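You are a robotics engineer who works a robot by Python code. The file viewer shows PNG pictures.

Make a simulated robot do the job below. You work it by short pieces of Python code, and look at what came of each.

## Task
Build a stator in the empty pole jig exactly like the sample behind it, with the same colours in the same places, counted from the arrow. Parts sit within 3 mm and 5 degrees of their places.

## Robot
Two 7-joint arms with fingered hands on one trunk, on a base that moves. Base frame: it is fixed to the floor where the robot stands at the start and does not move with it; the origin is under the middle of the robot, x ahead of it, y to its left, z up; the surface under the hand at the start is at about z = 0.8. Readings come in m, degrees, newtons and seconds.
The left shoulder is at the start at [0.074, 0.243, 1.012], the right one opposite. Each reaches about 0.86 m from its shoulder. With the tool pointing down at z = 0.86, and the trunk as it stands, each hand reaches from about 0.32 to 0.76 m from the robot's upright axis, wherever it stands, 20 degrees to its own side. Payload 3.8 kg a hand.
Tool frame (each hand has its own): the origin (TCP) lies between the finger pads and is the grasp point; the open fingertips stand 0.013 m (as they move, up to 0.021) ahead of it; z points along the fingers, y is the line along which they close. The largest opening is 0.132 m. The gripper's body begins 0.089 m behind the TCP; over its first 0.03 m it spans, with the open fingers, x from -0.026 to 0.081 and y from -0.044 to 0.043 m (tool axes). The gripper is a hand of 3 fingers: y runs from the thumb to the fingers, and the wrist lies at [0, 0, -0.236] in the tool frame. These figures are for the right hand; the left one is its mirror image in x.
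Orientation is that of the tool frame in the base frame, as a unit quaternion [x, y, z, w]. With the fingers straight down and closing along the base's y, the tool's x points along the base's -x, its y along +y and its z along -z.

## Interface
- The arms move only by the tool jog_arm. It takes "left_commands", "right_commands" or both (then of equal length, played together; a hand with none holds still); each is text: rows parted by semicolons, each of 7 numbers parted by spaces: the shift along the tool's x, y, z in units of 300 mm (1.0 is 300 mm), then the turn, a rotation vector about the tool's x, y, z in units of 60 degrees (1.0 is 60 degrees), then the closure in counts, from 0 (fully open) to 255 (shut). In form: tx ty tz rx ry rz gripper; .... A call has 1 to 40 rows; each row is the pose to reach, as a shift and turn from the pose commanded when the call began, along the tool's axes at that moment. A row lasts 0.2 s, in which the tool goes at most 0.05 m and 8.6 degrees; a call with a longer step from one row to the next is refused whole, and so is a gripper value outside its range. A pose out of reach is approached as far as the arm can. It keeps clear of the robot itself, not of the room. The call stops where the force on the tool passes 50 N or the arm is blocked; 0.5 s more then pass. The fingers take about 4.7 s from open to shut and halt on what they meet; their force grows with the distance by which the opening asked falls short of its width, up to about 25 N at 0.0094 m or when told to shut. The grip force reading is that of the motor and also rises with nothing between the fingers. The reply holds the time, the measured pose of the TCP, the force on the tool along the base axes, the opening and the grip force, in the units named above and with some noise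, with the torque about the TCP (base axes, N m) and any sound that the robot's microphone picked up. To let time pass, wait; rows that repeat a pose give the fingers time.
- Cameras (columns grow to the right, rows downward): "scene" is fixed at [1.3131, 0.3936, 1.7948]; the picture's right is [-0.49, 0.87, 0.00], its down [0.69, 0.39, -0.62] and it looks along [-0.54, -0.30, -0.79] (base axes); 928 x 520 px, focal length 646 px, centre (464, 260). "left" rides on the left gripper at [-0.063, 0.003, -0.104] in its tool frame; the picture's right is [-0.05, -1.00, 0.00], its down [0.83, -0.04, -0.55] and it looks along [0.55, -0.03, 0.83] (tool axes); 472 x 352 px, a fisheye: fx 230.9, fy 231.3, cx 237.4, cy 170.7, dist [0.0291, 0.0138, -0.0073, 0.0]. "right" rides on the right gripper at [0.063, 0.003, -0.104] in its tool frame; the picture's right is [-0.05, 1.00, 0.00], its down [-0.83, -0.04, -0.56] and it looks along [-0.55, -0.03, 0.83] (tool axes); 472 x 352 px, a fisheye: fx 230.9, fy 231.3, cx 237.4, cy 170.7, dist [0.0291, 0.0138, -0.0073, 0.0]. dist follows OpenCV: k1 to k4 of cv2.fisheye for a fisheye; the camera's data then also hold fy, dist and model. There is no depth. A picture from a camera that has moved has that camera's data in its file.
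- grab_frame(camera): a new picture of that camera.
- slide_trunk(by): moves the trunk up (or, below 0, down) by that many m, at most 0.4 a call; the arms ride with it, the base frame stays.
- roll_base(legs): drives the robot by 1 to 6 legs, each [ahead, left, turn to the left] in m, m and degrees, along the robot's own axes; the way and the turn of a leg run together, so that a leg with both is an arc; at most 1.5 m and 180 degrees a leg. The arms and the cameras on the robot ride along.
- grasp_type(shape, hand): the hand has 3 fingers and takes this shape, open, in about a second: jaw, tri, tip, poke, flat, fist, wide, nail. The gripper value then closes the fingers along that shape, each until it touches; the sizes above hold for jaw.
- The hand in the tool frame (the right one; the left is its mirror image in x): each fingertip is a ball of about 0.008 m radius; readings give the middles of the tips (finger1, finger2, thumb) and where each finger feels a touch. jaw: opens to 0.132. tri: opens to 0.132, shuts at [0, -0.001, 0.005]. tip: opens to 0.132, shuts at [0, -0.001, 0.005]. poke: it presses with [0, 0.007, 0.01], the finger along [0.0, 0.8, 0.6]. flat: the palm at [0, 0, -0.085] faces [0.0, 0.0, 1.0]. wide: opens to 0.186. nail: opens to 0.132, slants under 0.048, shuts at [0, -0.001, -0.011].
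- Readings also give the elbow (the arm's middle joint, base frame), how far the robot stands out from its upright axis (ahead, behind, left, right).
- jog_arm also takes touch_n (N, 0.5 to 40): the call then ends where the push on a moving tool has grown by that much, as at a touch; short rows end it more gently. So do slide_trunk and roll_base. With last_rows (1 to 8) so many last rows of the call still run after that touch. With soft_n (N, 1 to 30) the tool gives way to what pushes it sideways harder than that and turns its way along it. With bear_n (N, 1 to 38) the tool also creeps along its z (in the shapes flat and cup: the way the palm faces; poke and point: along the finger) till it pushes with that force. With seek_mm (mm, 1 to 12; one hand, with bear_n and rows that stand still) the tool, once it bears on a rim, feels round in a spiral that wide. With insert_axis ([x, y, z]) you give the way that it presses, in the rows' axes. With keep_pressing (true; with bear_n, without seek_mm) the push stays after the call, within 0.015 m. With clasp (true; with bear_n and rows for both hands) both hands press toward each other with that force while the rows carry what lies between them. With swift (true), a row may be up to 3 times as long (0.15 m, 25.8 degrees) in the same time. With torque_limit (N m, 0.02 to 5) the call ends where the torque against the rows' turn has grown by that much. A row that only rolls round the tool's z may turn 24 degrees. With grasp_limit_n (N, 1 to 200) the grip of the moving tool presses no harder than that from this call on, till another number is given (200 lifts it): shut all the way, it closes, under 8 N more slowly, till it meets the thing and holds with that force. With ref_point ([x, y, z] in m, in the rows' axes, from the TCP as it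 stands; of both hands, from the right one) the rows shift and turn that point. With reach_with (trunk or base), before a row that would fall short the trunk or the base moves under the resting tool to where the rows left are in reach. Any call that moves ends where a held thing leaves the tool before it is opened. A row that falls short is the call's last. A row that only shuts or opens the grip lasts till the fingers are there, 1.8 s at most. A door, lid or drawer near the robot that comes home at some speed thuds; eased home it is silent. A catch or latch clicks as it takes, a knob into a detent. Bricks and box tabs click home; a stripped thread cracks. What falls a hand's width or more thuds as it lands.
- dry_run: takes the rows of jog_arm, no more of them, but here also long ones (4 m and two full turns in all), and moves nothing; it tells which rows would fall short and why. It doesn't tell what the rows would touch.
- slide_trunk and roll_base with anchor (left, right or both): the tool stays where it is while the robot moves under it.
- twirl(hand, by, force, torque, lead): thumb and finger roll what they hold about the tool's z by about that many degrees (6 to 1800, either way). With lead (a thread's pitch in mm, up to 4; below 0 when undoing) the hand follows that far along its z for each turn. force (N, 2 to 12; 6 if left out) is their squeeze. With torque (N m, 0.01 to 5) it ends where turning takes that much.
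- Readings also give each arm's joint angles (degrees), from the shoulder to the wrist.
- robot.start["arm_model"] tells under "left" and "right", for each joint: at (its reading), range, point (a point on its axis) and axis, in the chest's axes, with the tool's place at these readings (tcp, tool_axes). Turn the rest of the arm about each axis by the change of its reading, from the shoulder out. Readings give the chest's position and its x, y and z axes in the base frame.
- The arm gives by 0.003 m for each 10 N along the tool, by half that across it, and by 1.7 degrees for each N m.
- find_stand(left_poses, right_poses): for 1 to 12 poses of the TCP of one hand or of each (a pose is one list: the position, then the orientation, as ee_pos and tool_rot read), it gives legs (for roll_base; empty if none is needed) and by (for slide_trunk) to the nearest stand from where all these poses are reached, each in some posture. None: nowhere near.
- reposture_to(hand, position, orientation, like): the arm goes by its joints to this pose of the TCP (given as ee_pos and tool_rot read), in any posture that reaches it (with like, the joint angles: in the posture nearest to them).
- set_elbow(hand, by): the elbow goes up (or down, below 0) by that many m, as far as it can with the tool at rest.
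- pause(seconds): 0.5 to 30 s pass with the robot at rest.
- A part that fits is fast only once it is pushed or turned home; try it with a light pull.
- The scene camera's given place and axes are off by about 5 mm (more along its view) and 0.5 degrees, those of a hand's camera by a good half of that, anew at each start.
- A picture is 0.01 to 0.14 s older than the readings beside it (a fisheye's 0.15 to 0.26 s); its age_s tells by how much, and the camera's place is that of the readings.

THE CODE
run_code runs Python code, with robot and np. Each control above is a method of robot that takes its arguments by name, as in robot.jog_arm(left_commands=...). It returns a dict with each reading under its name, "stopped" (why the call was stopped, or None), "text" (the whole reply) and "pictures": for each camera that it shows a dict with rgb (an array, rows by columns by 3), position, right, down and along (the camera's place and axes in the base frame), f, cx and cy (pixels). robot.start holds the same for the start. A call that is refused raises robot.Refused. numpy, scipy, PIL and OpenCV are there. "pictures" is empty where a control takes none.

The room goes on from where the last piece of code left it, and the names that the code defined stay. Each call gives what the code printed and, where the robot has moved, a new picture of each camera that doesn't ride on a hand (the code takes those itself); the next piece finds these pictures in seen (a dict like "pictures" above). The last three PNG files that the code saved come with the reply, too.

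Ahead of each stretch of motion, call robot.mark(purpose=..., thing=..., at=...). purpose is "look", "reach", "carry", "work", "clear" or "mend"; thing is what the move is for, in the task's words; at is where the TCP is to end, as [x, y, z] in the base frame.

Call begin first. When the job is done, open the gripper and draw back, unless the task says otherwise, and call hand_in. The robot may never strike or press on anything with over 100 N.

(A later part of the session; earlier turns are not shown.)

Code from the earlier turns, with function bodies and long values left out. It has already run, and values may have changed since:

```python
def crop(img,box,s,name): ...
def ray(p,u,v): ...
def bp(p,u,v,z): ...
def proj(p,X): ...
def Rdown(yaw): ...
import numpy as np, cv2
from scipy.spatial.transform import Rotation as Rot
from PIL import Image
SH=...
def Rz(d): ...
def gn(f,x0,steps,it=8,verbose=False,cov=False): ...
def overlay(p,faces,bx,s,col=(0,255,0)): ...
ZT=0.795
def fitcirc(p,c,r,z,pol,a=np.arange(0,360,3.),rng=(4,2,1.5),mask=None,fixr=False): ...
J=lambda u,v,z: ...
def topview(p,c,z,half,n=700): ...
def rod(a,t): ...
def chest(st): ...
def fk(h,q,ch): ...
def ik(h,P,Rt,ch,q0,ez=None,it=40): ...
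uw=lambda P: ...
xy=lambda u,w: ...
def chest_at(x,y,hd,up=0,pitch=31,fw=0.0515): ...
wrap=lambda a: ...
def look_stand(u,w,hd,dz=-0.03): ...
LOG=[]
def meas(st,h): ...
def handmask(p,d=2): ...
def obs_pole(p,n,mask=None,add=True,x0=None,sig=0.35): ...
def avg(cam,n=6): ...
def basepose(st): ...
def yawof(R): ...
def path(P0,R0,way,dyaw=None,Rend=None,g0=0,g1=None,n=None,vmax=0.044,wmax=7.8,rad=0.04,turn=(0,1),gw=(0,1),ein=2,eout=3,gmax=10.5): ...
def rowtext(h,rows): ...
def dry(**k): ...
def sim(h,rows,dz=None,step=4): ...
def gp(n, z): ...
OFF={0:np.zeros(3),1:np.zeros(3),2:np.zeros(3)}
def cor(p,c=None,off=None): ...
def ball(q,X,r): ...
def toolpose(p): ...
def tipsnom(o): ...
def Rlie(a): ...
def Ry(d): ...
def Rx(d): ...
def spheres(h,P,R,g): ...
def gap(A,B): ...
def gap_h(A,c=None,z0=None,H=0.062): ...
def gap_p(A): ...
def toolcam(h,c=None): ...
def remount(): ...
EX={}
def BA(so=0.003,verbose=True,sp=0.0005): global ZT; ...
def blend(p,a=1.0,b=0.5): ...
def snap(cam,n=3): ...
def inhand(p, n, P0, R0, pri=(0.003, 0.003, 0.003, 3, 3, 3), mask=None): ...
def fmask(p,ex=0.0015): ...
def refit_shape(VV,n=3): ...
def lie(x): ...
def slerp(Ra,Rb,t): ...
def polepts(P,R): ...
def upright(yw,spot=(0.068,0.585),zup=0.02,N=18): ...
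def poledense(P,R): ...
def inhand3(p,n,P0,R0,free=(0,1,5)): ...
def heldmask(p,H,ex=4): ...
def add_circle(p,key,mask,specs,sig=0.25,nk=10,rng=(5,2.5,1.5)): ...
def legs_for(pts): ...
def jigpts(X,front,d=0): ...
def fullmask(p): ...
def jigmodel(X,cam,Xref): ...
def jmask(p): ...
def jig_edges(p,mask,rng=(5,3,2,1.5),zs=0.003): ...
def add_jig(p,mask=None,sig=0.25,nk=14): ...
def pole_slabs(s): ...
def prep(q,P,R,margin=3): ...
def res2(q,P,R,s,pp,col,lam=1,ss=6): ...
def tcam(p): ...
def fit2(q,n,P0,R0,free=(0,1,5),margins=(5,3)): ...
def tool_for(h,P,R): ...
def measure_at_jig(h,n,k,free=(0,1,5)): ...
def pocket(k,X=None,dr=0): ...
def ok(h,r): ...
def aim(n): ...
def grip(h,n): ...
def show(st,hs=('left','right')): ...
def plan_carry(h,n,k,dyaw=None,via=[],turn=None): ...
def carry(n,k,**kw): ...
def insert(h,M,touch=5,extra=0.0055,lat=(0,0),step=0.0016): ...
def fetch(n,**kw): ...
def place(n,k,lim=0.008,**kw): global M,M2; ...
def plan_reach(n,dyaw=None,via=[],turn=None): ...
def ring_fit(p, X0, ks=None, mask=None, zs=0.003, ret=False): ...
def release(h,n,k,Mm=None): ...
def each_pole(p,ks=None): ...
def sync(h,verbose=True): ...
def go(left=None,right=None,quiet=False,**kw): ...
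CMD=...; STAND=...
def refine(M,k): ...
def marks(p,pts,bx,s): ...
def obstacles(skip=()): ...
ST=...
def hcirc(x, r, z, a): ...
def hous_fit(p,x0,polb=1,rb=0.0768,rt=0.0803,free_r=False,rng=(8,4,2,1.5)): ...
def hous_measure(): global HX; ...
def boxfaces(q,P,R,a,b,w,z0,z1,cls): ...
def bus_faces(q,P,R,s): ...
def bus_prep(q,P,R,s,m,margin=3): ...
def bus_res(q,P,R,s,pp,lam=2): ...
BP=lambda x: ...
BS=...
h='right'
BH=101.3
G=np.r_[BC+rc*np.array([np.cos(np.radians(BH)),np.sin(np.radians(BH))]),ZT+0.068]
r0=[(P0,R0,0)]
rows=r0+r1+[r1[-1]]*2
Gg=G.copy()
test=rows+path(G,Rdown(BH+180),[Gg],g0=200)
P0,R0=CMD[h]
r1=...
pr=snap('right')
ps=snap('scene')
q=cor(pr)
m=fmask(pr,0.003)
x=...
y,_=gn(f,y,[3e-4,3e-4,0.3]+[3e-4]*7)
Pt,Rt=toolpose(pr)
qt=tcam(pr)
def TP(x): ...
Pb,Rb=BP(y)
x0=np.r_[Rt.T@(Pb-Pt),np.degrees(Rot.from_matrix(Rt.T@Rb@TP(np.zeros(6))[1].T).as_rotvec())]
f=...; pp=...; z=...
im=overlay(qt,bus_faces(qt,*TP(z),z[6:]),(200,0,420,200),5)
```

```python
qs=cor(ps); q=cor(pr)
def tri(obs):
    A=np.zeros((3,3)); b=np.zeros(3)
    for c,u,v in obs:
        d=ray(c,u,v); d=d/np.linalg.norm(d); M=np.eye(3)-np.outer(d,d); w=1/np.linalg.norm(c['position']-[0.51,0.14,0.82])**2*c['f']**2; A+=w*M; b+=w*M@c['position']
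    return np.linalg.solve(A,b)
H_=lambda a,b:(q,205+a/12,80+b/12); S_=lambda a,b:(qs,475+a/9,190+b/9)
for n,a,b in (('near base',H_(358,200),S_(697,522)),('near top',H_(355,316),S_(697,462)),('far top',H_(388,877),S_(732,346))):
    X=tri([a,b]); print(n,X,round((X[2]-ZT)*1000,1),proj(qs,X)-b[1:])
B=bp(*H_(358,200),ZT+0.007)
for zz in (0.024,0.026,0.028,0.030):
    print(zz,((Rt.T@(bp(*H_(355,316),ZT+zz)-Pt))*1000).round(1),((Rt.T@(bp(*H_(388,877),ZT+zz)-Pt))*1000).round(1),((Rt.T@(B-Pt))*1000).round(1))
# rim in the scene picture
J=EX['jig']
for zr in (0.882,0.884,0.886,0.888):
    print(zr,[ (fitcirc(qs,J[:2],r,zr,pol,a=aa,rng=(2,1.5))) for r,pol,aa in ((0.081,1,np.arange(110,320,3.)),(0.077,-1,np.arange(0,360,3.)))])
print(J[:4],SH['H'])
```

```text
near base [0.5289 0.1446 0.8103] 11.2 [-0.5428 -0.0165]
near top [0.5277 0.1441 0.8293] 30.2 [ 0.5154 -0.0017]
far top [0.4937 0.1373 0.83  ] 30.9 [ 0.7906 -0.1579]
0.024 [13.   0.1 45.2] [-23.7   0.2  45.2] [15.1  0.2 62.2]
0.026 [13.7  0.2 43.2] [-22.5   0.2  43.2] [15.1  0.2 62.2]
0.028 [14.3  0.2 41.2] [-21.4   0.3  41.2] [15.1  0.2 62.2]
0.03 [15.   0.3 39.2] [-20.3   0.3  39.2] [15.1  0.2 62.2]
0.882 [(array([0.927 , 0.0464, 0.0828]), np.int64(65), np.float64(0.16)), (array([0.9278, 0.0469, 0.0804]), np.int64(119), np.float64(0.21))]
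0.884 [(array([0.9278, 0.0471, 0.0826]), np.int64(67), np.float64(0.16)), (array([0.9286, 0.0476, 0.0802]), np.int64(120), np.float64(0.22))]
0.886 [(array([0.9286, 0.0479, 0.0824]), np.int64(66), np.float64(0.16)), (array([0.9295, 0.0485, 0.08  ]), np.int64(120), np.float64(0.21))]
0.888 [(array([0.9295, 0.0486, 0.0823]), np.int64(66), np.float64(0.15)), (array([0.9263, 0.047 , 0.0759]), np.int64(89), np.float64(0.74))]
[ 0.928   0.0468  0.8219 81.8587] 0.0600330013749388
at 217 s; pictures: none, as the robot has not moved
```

```python
last=None
for s in LOG:
    for hh in ('left','right'):
        if hh+'_fingertips' in s and (s[hh+'_gripper_force']>3 or s[hh+'_opening']<0.045):
            t=np.array(s[hh+'_fingertips'])*1000
            print(s['clock'],hh,s[hh+'_opening'],s[hh+'_gripper_force'],t[:,1].round(1),t[:,2].round(1),np.round(np.array(s.get(hh+'_touch') or [[0,0,0]],dtype=object).tolist() if all(x is not None for x in (s.get(hh+'_touch') or [])) else [0],4).tolist() if False else s.get(hh+'_touch'))
```

```text
27.0 left 0.0313 17.8 [ 23.4  23.9 -23.2] [5.  4.4 2.6] [[-0.0103, 0.0166, 0.0055], [0.0113, 0.017, 0.0047], [0.0001, -0.0166, 0.0032]]
30.7 left 0.0295 17.9 [ 22.2  22.  -23. ] [5.4 5.1 4.4] [[-0.0109, 0.0173, 0.0052], [0.0111, 0.0173, 0.005], [0.0003, -0.0174, 0.0043]]
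34.0 left 0.0295 18.4 [ 22.2  22.  -23. ] [5.4 5.1 4.4] [[-0.0113, 0.0166, 0.005], [0.0115, 0.0166, 0.0052], [-0.0005, -0.0171, 0.0035]]
34.0 right 0.035 19.6 [ 24.3  25.9 -25.2] [5.4 5.4 4.2] [[0.0109, 0.0193, 0.0032], [-0.0121, 0.0214, 0.0032], [-0.0005, -0.02, 0.0017]]
38.5 left 0.0295 18.4 [ 22.2  22.  -23. ] [5.4 5.1 4.4] [[-0.011, 0.017, 0.005], [0.0109, 0.0168, 0.0049], [0.0004, -0.0171, 0.0043]]
38.5 right 0.0349 19.8 [ 24.3  25.9 -25.2] [5.4 5.4 4.2] [[0.0112, 0.0199, 0.0033], [-0.0121, 0.0207, 0.0038], [-0.0004, -0.0205, 0.0024]]
41.8 left 0.0295 18.0 [ 22.2  22.  -23. ] [5.4 5.1 4.4] [[-0.0107, 0.0167, 0.005], [0.0111, 0.017, 0.0048], [0.0004, -0.0171, 0.0045]]
41.8 right 0.0348 20.1 [ 24.3  25.9 -25.2] [5.4 5.4 4.2] [[0.0113, 0.019, 0.0021], [-0.0121, 0.0212, 0.0032], [-0.0014, -0.0203, 0.0025]]
49.8 left 0.0302 18.2 [ 22.2  22.  -23.8] [5.4 5.1 3.8] [[-0.0111, 0.0168, 0.0052], [0.0108, 0.016, 0.0052], [-0.0005, -0.0186, 0.0042]]
52.7 left 0.0295 17.9 [ 22.2  22.  -23.8] [5.4 5.1 3.8] [[-0.0106, 0.0166, 0.0037], [0.0107, 0.0159, 0.0045], [-0.0001, -0.0183, 0.0039]]
52.7 right 0.0314 20.0 [ 23.   24.1 -22. ] [5.6 5.  2.6] [[0.0121, 0.0182, 0.0056], [-0.0112, 0.0188, 0.0046], [0.0002, -0.016, 0.0028]]
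55.6 left 0.0295 18.1 [ 22.2  22.  -23.8] [5.4 5.1 3.8] [[-0.0111, 0.0158, 0.0055], [0.0111, 0.0163, 0.0048], [0.0, -0.0181, 0.0044]]
55.6 right 0.0306 20.0 [ 21.6  22.7 -21.9] [4.6 5.7 3.2] [[0.0116, 0.0171, 0.005], [-0.0105, 0.0179, 0.0046], [0.0004, -0.0176, 0.0039]]
66.4 left 0.0295 17.8 [ 22.2  22.  -23.8] [5.4 5.1 3.8] [[-0.0114, 0.016, 0.0045], [0.011, 0.0165, 0.005], [0.0006, -0.0178, 0.0039]]
66.4 right 0.0287 20.5 [ 21.6  22.7 -22.6] [4.6 5.7 3.6] [[0.0106, 0.0169, 0.0059], [-0.0113, 0.0174, 0.0054], [0.0002, -0.0164, 0.0042]]
69.0 left 0.0296 17.8 [ 22.2  22.  -23.8] [5.4 5.1 3.8] [[-0.0111, 0.0171, 0.0052], [0.0112, 0.0157, 0.0061], [0.0004, -0.018, 0.0041]]
69.0 right 0.0291 19.6 [ 21.6  22.7 -22.6] [4.6 5.7 3.6] [[0.011, 0.0176, 0.0045], [-0.0111, 0.017, 0.0045], [-0.0004, -0.0171, 0.004]]
70.5 left 0.0296 18.0 [ 22.2  22.  -23.8] [5.4 5.1 3.8] [[-0.0109, 0.0162, 0.0055], [0.0112, 0.0159, 0.0048], [0.0005, -0.0178, 0.0036]]
70.5 right 0.0295 19.4 [ 22.1  22.7 -22.6] [4.4 5.7 3.6] [[0.0108, 0.0166, 0.0048], [-0.0101, 0.0167, 0.0047], [0.0005, -0.0172, 0.0036]]
71.9 left 0.0296 18.0 [ 22.2  22.  -23.8] [5.4 5.1 3.8] [[-0.0112, 0.016, 0.0051], [0.0103, 0.0152, 0.0043], [0.0002, -0.0176, 0.0035]]
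74.8 left 0.0296 18.3 [ 22.2  22.  -23.8] [5.4 5.1 3.8] [[-0.0111, 0.017, 0.0059], [0.0111, 0.0161, 0.0046], [-0.0004, -0.0175, 0.004]]
77.2 left 0.0295 18.2 [ 22.2  22.  -23.8] [5.4 5.1 3.8] [[-0.0105, 0.0169, 0.0052], [0.0112, 0.0155, 0.005], [-0.0001, -0.0181, 0.0035]]
80.7 left 0.0296 18.3 [ 22.2  22.  -23.8] [5.4 5.1 3.8] [[-0.0104, 0.0173, 0.005], [0.0111, 0.0157, 0.0053], [-0.0004, -0.0182, 0.004]]
86.4 right 0.032 20.3 [ 23.6  23.6 -22.5] [5.  4.9 2.8] [[0.0109, 0.018, 0.0049], [-0.0117, 0.0181, 0.0044], [0.0006, -0.0157, 0.0027]]
89.3 right 0.0317 20.0 [ 23.6  23.6 -22.5] [5.  4.9 2.8] [[0.0112, 0.0184, 0.0049], [-0.0109, 0.0171, 0.0053], [0.0006, -0.0173, 0.0033]]
92.7 right 0.0319 20.9 [ 22.7  22.  -23.5] [4.6 5.  1.9] [[0.0113, 0.0172, 0.0039], [-0.0109, 0.0168, 0.005], [-0.0007, -0.0167, 0.0032]]
99.5 right 0.032 20.2 [ 22.6  22.4 -22.5] [5.3 4.5 2.6] [[0.0113, 0.0166, 0.0051], [-0.0112, 0.0184, 0.0046], [0.0001, -0.0167, 0.0022]]
104.0 right 0.0305 19.9 [ 22.6  22.9 -23.3] [5.3 6.  4.4] [[0.0116, 0.0182, 0.0053], [-0.0114, 0.0178, 0.0052], [0.0004, -0.0176, 0.0036]]
106.9 right 0.0304 19.7 [ 22.6  22.9 -22.2] [5.3 6.  3.2] [[0.0106, 0.018, 0.0047], [-0.011, 0.0175, 0.0047], [0.0004, -0.016, 0.0042]]
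114.9 right 0.0314 20.1 [ 22.7  21.9 -23.3] [5.2 4.8 3.4] [[0.0113, 0.017, 0.0047], [-0.0107, 0.017, 0.0052], [0.0005, -0.0164, 0.0021]]
120.0 right 0.0299 20.3 [ 22.7  21.9 -23.6] [5.2 4.8 4.2] [[0.0102, 0.0166, 0.0047], [-0.0105, 0.0165, 0.0044], [0.0005, -0.0166, 0.0039]]
123.5 right 0.0299 19.6 [ 22.7  21.9 -23.6] [5.2 4.8 4.2] [[0.0112, 0.0162, 0.0051], [-0.0112, 0.0169, 0.0052], [0.0003, -0.0165, 0.0043]]
131.6 right 0.0313 20.1 [ 23.2  22.9 -22.2] [5.3 4.6 3.1] [[0.0107, 0.0173, 0.0049], [-0.0103, 0.0169, 0.0042], [-0.0006, -0.017, 0.002]]
136.7 right 0.0305 20.2 [ 23.2  22.9 -22.2] [5.3 4.6 3.1] [[0.0119, 0.0167, 0.0053], [-0.0108, 0.0174, 0.0051], [0.0008, -0.017, 0.0031]]
139.9 right 0.0305 20.0 [ 23.2  22.9 -22.2] [5.3 4.6 3.1] [[0.0106, 0.0171, 0.0052], [-0.0114, 0.0168, 0.0047], [0.0003, -0.0169, 0.0026]]
146.3 right 0.031 20.3 [ 23.   23.6 -23.2] [4.3 4.2 2.9] [[0.0111, 0.0179, 0.0044], [-0.0103, 0.0171, 0.005], [-0.0001, -0.0169, 0.0033]]
153.0 right 0.0312 20.3 [ 23.   22.2 -23.2] [4.3 5.1 2.9] [[0.0115, 0.0184, 0.0048], [-0.0109, 0.0169, 0.0052], [0.0008, -0.0167, 0.003]]
156.5 right 0.0312 19.8 [ 23.   22.2 -23.2] [4.3 5.1 2.9] [[0.0109, 0.0175, 0.0051], [-0.0106, 0.0165, 0.0055], [0.0008, -0.0165, 0.0036]]
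163.9 right 0.0322 20.5 [ 22.5  22.9 -23. ] [5.4 4.9 3.5] [[0.0109, 0.0166, 0.0042], [-0.0107, 0.0166, 0.0057], [0.0002, -0.0166, 0.0032]]
168.1 right 0.031 19.5 [ 22.5  22.9 -23. ] [5.4 4.9 3.5] [[0.0106, 0.017, 0.006], [-0.0113, 0.017, 0.005], [-0.0002, -0.017, 0.0029]]
171.2 right 0.031 20.3 [ 22.5  22.9 -23. ] [5.4 4.9 3.5] [[0.0113, 0.0166, 0.0049], [-0.0108, 0.0163, 0.005], [0.0001, -0.0165, 0.0032]]
174.8 right 0.031 20.0 [ 22.5  22.9 -23. ] [5.4 4.9 3.5] [[0.0112, 0.0169, 0.005], [-0.0104, 0.0177, 0.006], [-0.0002, -0.0175, 0.003]]
182.4 right 0.0322 20.0 [ 23.5  22.2 -22.9] [4.8 3.9 3.1] [[0.0117, 0.0168, 0.0055], [-0.0108, 0.0178, 0.0042], [-0.0009, -0.0163, 0.0028]]
186.5 right 0.0314 20.5 [ 23.5  23.1 -22.9] [4.8 4.5 3.1] [[0.0107, 0.0169, 0.0046], [-0.0109, 0.0179, 0.004], [-0.0004, -0.0173, 0.0029]]
190.1 right 0.0314 19.4 [ 23.5  23.1 -22.9] [4.8 4.5 3.1] [[0.0112, 0.0178, 0.0047], [-0.0113, 0.0183, 0.0037], [-0.0007, -0.0169, 0.0039]]
199.1 right 0.1659 22.1 [ 87.2  87.8 -88.1] [-3.8 -4.  -5.2] [[0.0107, 0.0802, -0.0187], [-0.0098, 0.0801, -0.0187], [0.0003, -0.0792, -0.0193]]
200.2 right 0.1653 21.8 [ 87.2  87.8 -88.1] [-3.8 -4.  -5.2] [[0.0102, 0.0792, -0.0177], [-0.0101, 0.0794, -0.0188], [0.0001, -0.0809, -0.0192]]
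205.6 right 0.1643 21.5 [ 87.2  86.9 -88.1] [-3.8 -3.7 -5.2] [[0.0109, 0.0787, -0.0184], [-0.0098, 0.079, -0.0178], [0.0005, -0.08, -0.019]]
210.7 right 0.1643 22.2 [ 87.2  86.9 -88.1] [-3.8 -3.7 -5.2] [[0.0114, 0.0791, -0.0178], [-0.0102, 0.0791, -0.018], [0.0, -0.0793, -0.0192]]
217.5 right 0.0398 0.2 [ 28.3  28.6 -27.4] [6.2 6.7 3.3] None
at 217 s; pictures: none, as the robot has not moved
```

```python
P0,R0=CMD[h]
C=P0+R0@[-0.0018,0.0003,0.04]; C[2]=ZT+0.022
Rg=Rdown(yawof(R0)+0.5)@Rot.from_rotvec(np.radians([-5,0,0])).as_matrix()
print('tool y',Rg[:,1]); assert Rg[2,1]>0
Pg=C-Rg@[0,0,0.0043]
r=path(P0,R0,[Pg],Rend=Rg,g0=200,g1=218,n=5,ein=1,eout=2,turn=(0,0.8))
rows=r+[(Pg,Rg,255)]
sim(h,rows,step=2)
if ok(h,rows):
    robot.mark(purpose='reach',thing='bus ring',at=[float(v) for v in Pg])
    go(right=rows,grasp_limit_n=25)
    print(ST['right_fingertips'],ST.get('right_touch'))
    pr=snap('right'); PB1=pr; Image.fromarray(pr['rgb']).resize((1416,1056),Image.LANCZOS).save('r.png')
    ps=snap('scene'); crop(ps['rgb'],(475,190,600,280),9,'s.png')
```

```text
tool y [ 0.2037 -0.9751  0.0872]
0 [  99.  102.  -54.  142.  -74.   87. -130.] 0.0003 tcp [0.223 0.133] 0.861 el [-0.048 -0.   ] 1.101
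2 [  95.  104.  -55.  144.  -80.   80. -130.] 0.0098 tcp [0.222 0.133] 0.837 el [-0.053 -0.013] 1.102
4 [  90.  104.  -53.  144.  -83.   79. -129.] 0.0149 tcp [0.221 0.133] 0.825 el [-0.054 -0.014] 1.098
5 [  89.  104.  -52.  144.  -83.   79. -129.] 0.0145 tcp [0.221 0.133] 0.825 el [-0.054 -0.014] 1.097
right 6 rows; err mm [ 0.4 -0.  -0.5] deg [0.04 0.06 0.03]
t 220.6 stopped None
  right [0.5109, 0.1408, 0.8249] yaw 281.83 tilt [ 0.96 -4.85] F [-0.6, -0.3, -0.4] T [0.02, 0.0, 0.01] open 0.01 grip 25.0 
     q [53.4, 83.4, -5.5, 143.8, -86.2, 102.1, -127.1] elbow uw [-0.055  0.009] 0.9804
[[0.0125, 0.0126, 0.0049], [-0.0123, 0.0121, 0.0051], [-0.0002, -0.0124, 0.0039]] [[0.0125, 0.0072, 0.0045], [-0.0105, 0.0073, 0.0052], [-0.0005, -0.0064, 0.0043]]
at 221 s; pictures: scene, r.png, s.png
```

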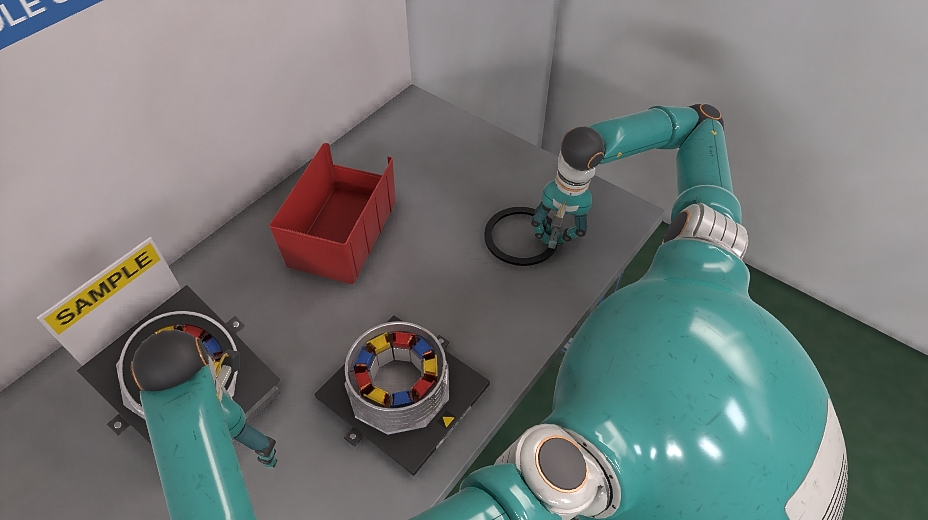

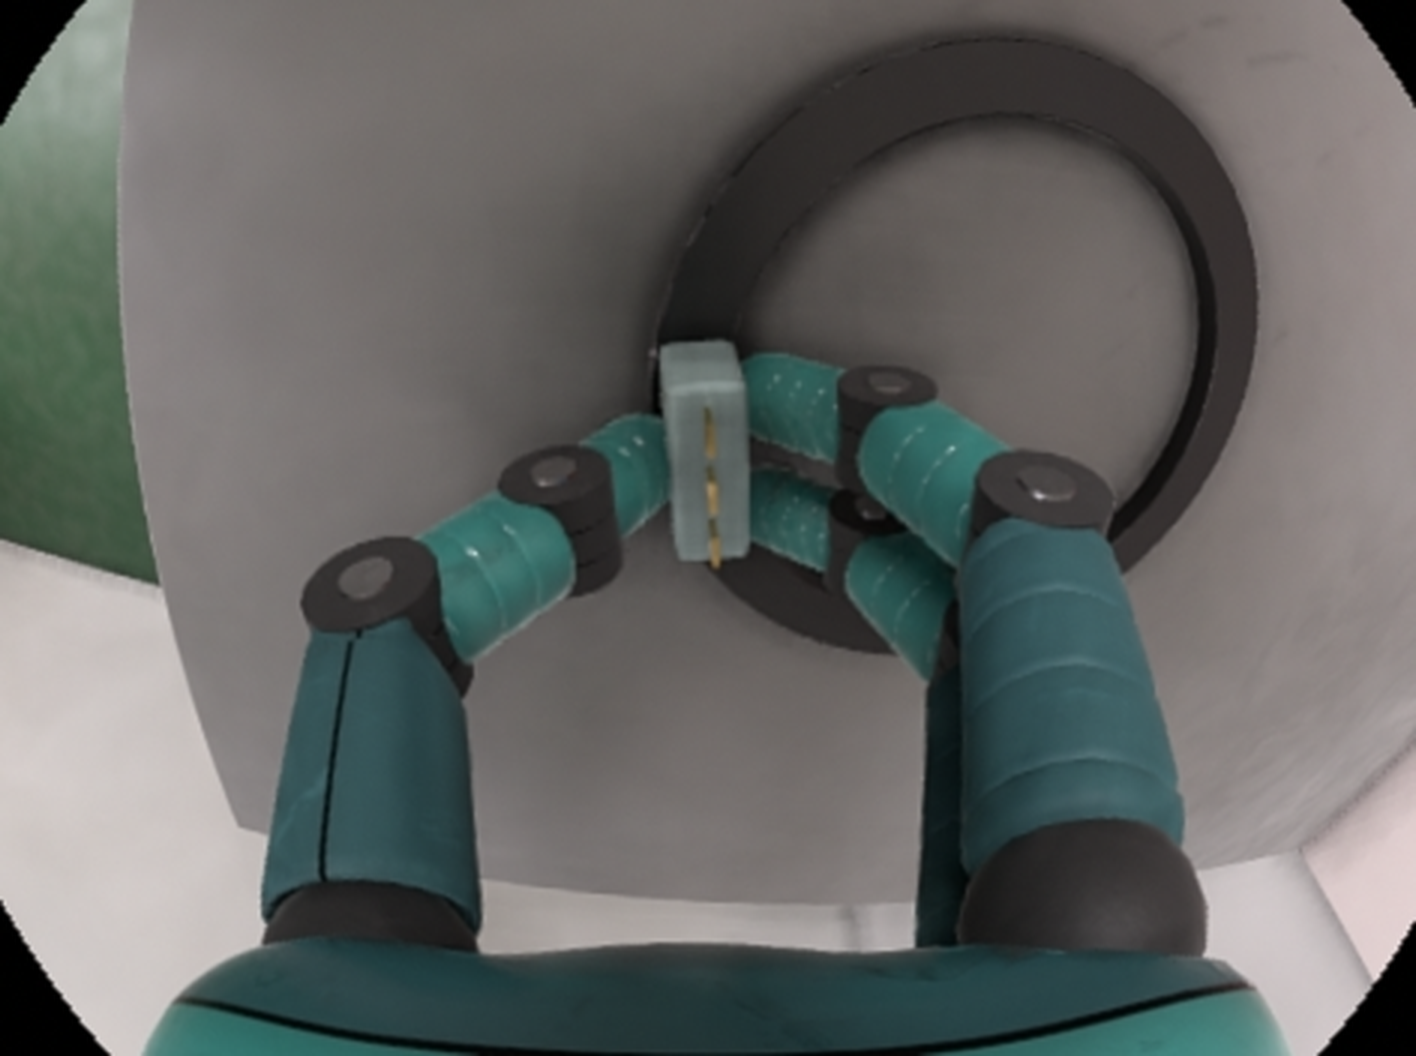

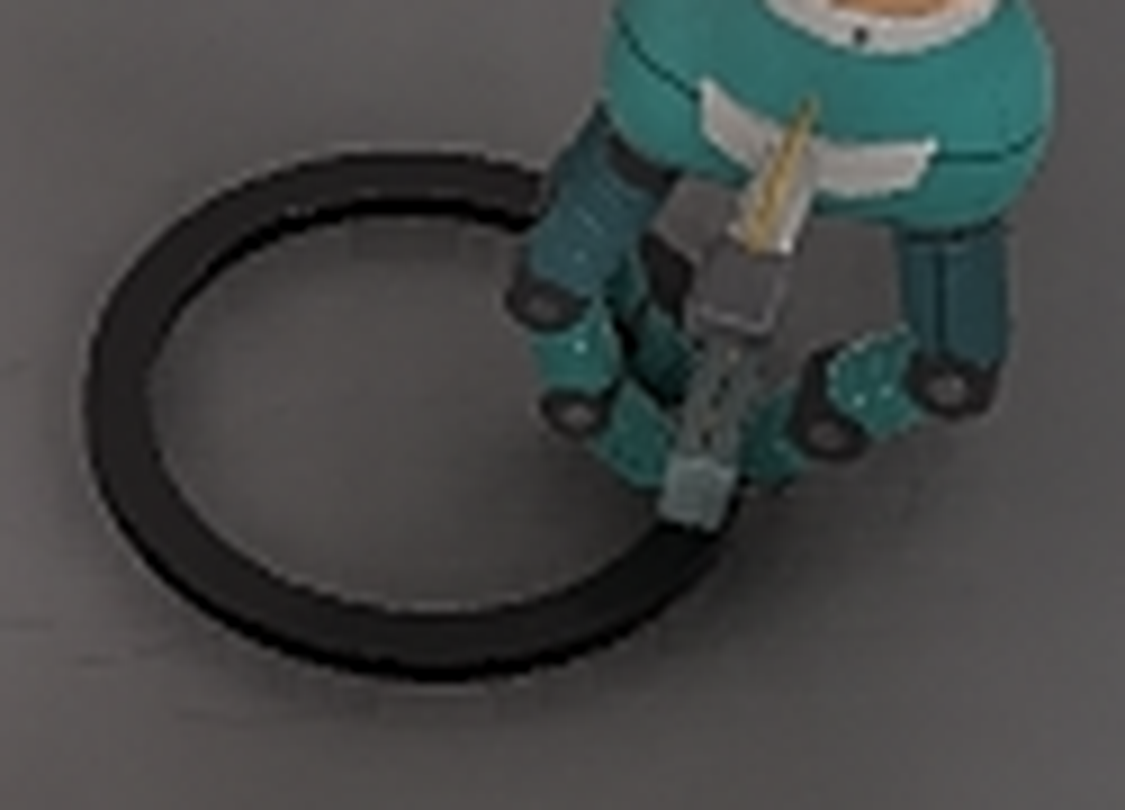

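```python
P0,R0=CMD[h]; PG0,RG0=P0.copy(),R0.copy()
hd=yawof(R0)+180; Cg=P0+R0@[0,0,0.0045]
Pb=np.r_[Cg[:2]-0.0662*np.array([np.cos(np.radians(hd)),np.sin(np.radians(hd))]),ZT]; Rb=Rz(hd)
HB0=(R0.T@(Pb-P0),R0.T@Rb); print(Pb,hd,HB0[0])
def toolfor(HB,Pw,Rw): R=Rw@HB[1].T; return Pw-R@HB[0],R
Pf,Rf=toolfor(HB0,np.r_[J[:2],0.8735],Rz(J[3])); print(Pf,yawof(Rf))
Pm=P0+(Pf-P0)*0.40; Pm[2]=Pf[2]+0.045
rows=path(P0,R0,[P0+[0,0,0.06],Pm],Rend=Rz(-8)@R0,g0=255,vmax=0.032,rad=0.035,turn=(0.25,1),ein=3,eout=2)
rows+=[rows[-1]]
full=rows+path(Pm,rows[-1][1],[Pf+[0,0,0.045],Pf],Rend=Rf,g0=255)
print(len(rows),len(full))
if ok(h,full):
    robot.mark(purpose='carry',thing='bus ring',at=[float(v) for v in Pf])
    go(right=rows)
    print(ST['right_fingertips'],ST.get('right_touch'))
    pr=snap('right'); PB2=pr; Image.fromarray(pr['rgb']).resize((1416,1056),Image.LANCZOS).save('r.png')
    ps=snap('scene'); SB2=ps; crop(ps['rgb'],(330,170,630,450),4,'s.png')
```

```text
[0.5245 0.075  0.7991] 101.79842546922313 [-0.      0.064   0.0323]
[0.9374 0.1127 0.9001] -98.14134952907423
11 21
right 11 rows; err mm [ 1.2  0.2 -0.7] deg [0.05 0.19 0.32]
t 223.1 stopped None
  right [0.6827, 0.1294, 0.9444] yaw 274.14 tilt [ 0.18 -4.92] F [0.5, 0.4, -1.7] T [0.06, 0.01, -0.02] open 0.0104 grip 25.1 
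     q [122.8, 60.9, -52.3, 133.8, -67.8, 102.2, -85.2] elbow uw [0.107 0.162] 1.1073
[[0.0114, 0.0133, 0.0038], [-0.0123, 0.0121, 0.0051], [-0.0002, -0.0124, 0.0039]] [[0.012, 0.0084, 0.0046], [-0.0117, 0.0062, 0.0047], [-0.0001, -0.0073, 0.004]]
at 223 s; pictures: scene, r.png, s.png
```

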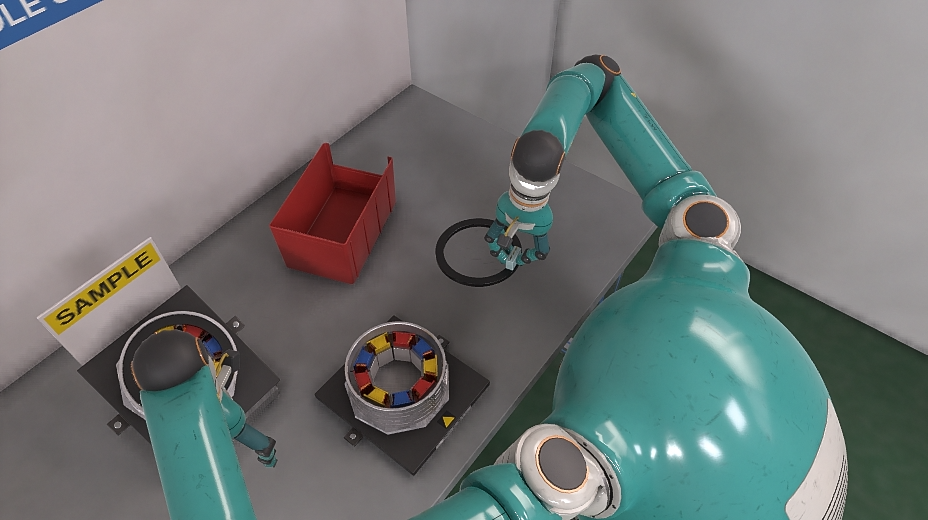

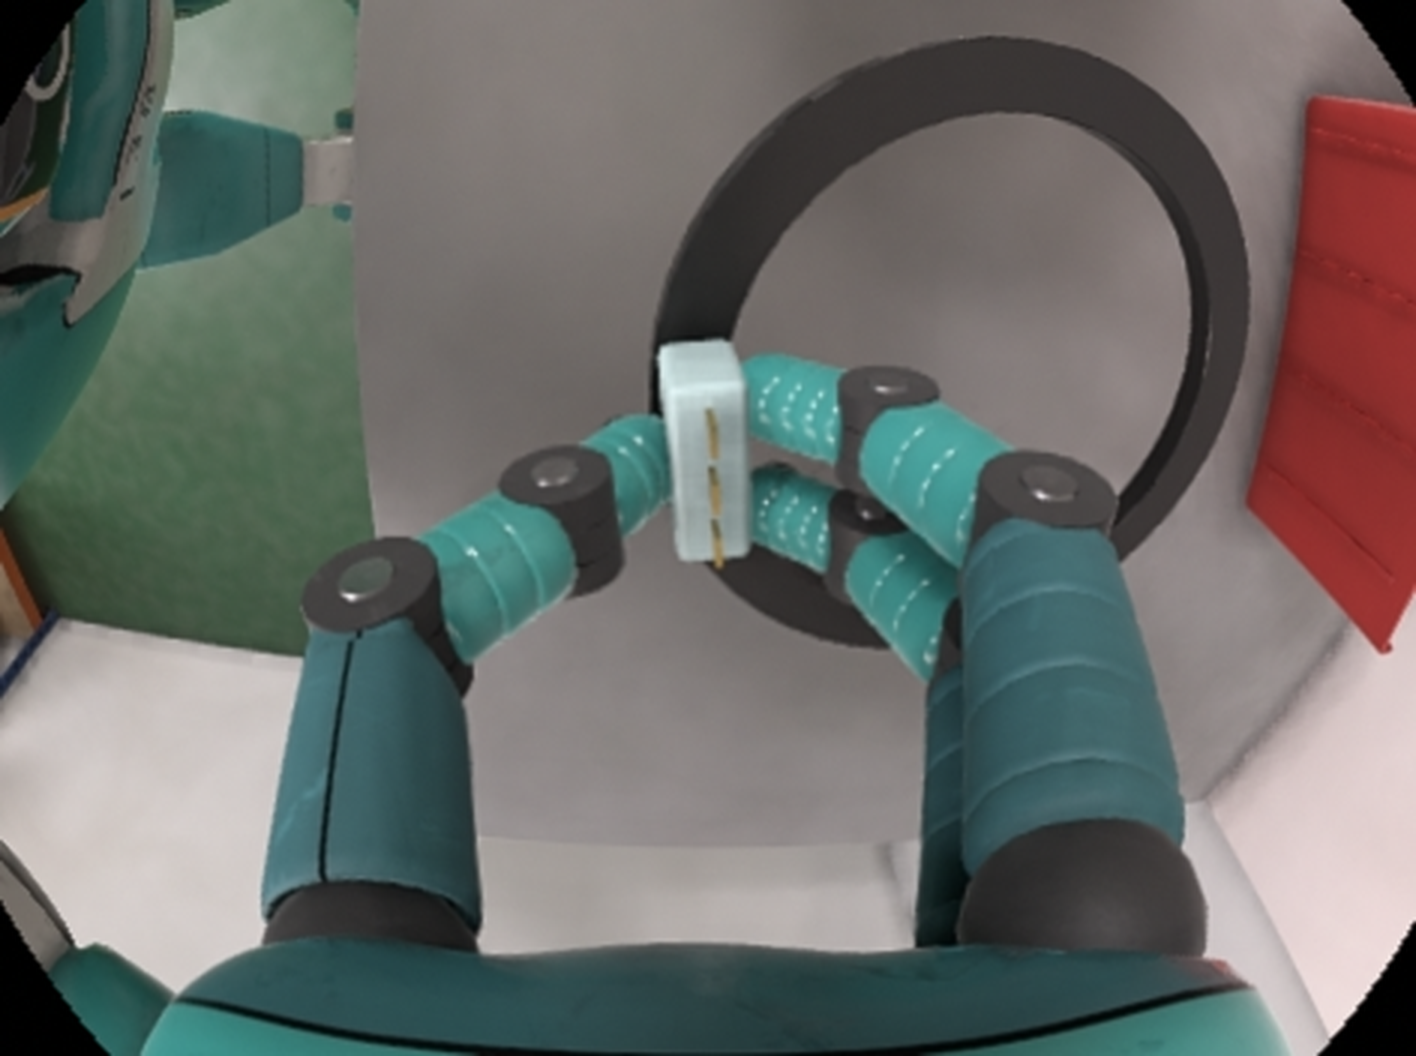

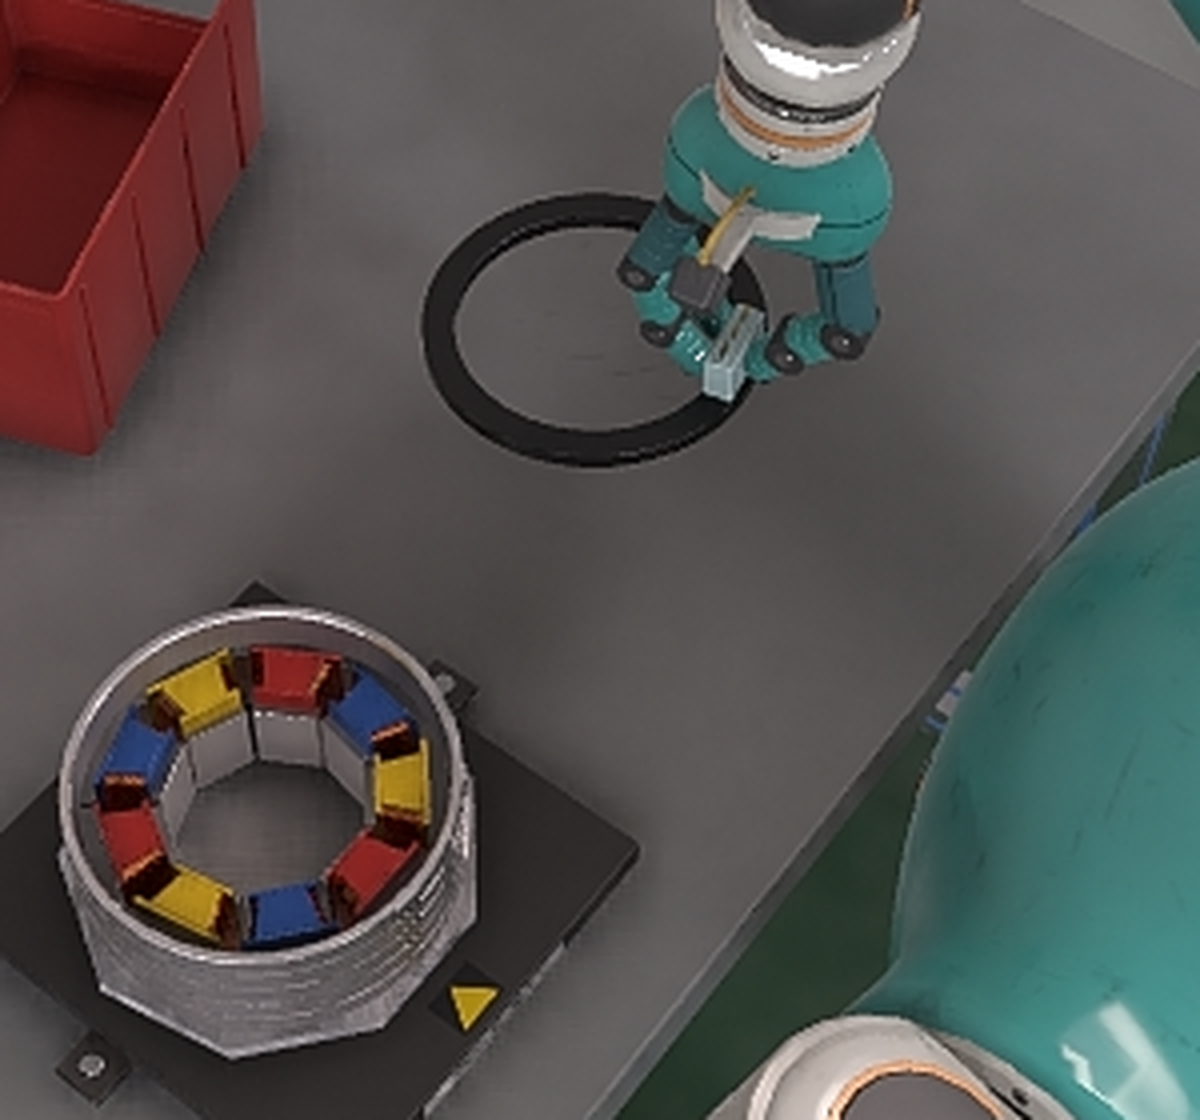

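```python
def HBof(z): return HB0[0]+z[:3],HB0[1]@Rot.from_rotvec(np.radians(z[3:6])).as_matrix()
qt=tcam(PB2); m=fmask(PB2,0.003); qs=cor(SB2)
ms=handmask(SB2,2).copy(); ms[190:262,482:560]=0
Pt,Rt=toolpose(PB2)
z=np.r_[np.zeros(6),BS]; z[12]=0.029
for mg in (5,3,3):
    pp=bus_prep(qt,*HBof(z),z[6:],m,mg)
    W=lambda z:(Pt+Rt@HBof(z)[0],Rt@HBof(z)[1])
    pps=bus_prep(qs,*W(z),z[6:],ms,3)
    f=lambda z:np.r_[bus_res(qt,*HBof(z),z[6:],pp),bus_res(qs,*W(z),z[6:],pps)*0.7,(z[6:]-BS)*1e4]
    z,_=gn(f,z,[3e-4]*3+[0.3]*3+[3e-4]*7)
    print((z[:3]*1000).round(1),z[3:6].round(2),(z[6:]*1000).round(2),np.mean(f(z)**2))
ZB2=z.copy()
im=overlay(qt,bus_faces(qt,*HBof(z),z[6:]),(200,0,430,230),5)
(im if isinstance(im,Image.Image) else Image.fromarray(im)).save('o.png')
im=overlay(qs,bus_faces(qs,*W(z),z[6:]),(425,205,535,295),9)
(im if isinstance(im,Image.Image) else Image.fromarray(im)).save('o2.png')
```

```text
[ 0.1 -1.1 -0.5] [-1.   -1.9  -1.19] [74.66 60.87  6.86 59.82 72.38 16.11 31.07] 36.1170594852554
[-0.  -1.1 -0.3] [-1.08 -1.83 -1.41] [74.69 60.99  7.09 59.82 72.35 16.02 31.49] 37.130331168095104
[-0.  -1.1 -0.3] [-1.08 -1.83 -1.41] [74.69 60.99  7.09 59.82 72.35 16.02 31.49] 37.14575704193787
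at 223 s; pictures: o.png, o2.png
```

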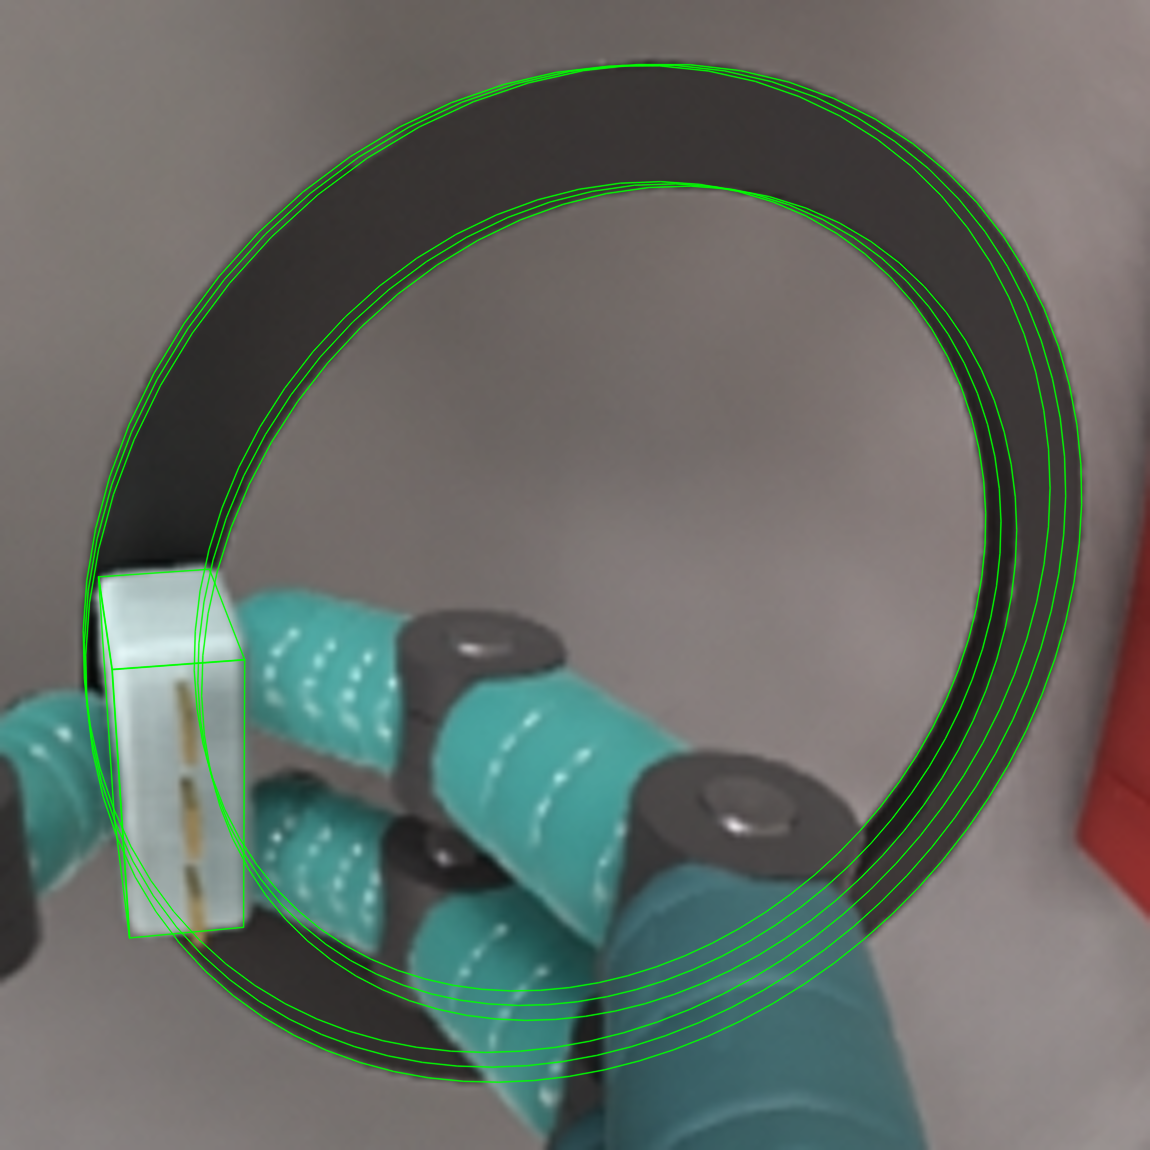

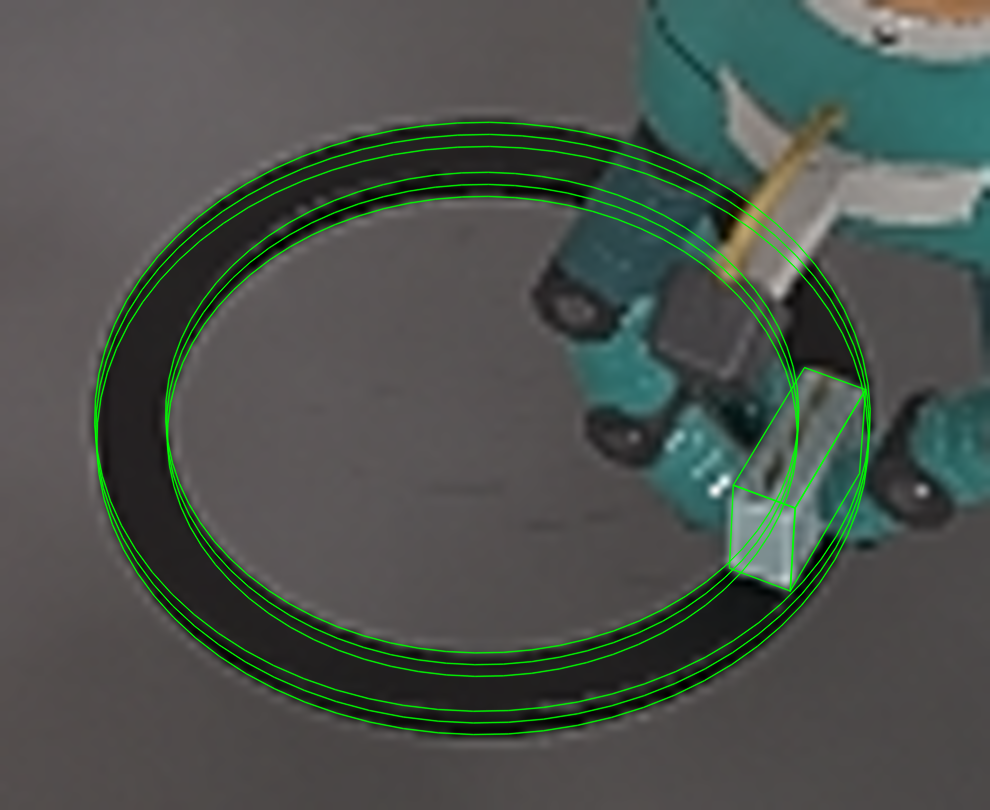

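```python
zz=np.array([0,-0.0008,0.0010,-0.3,-1.3,-0.7]); HB=HBof(zz)
Pf,Rf=toolfor(HB,np.r_[J[:2],0.8735],Rz(J[3])); print(Pf,yawof(Rf))
P0,R0=CMD[h]
rows=path(P0,R0,[Pf+[-0.012,0,0.043],Pf+[0,0,0.022]],Rend=Rf,g0=255,vmax=0.036,rad=0.03,turn=(0,0.9),ein=2,eout=4)
rows+=[rows[-1]]*2
print(len(rows),[((P-Pf)*1000).round().tolist() for P,R,g in rows])
if ok(h,rows):
    robot.mark(purpose='carry',thing='bus ring',at=[float(v) for v in Pf])
    go(right=rows)
    print(ST['right_fingertips'],ST.get('right_touch'))
    pr=snap('right'); PB3=pr; Image.fromarray(pr['rgb']).resize((1416,1056),Image.LANCZOS).save('r.png')
    ps=snap('scene'); SB3=ps; crop(ps['rgb'],(300,270,520,480),5,'s.png')
```

```text
[0.9368 0.1127 0.8997] -97.4108732802518
13 [[-244.0, 16.0, 45.0], [-222.0, 14.0, 45.0], [-189.0, 12.0, 45.0], [-156.0, 10.0, 44.0], [-123.0, 8.0, 44.0], [-90.0, 5.0, 44.0], [-57.0, 3.0, 43.0], [-31.0, 1.0, 43.0], [-12.0, 0.0, 38.0], [-3.0, 0.0, 28.0], [0.0, 0.0, 22.0], [0.0, 0.0, 22.0], [0.0, 0.0, 22.0]]
right 13 rows; err mm [-0.8  2.3 -0.5] deg [-0.05 -0.01 -0.04]
t 225.7 stopped None
  right [0.936, 0.115, 0.9212] yaw 262.55 tilt [-1.1  -6.24] F [-0.06, 0.0, -0.85] T [0.03, 0.0, 0.05] open 0.0104 grip 24.9 
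     q [139.7, 16.9, -70.5, 96.2, -78.2, 94.6, -67.4] elbow uw [0.366 0.168] 1.1371
[[0.0114, 0.0133, 0.0038], [-0.0123, 0.0121, 0.0051], [-0.0002, -0.0124, 0.0039]] [[0.0119, 0.0078, 0.0045], [-0.0107, 0.0075, 0.0048], [0.0, -0.007, 0.0036]]
at 226 s; pictures: scene, r.png, s.png
```

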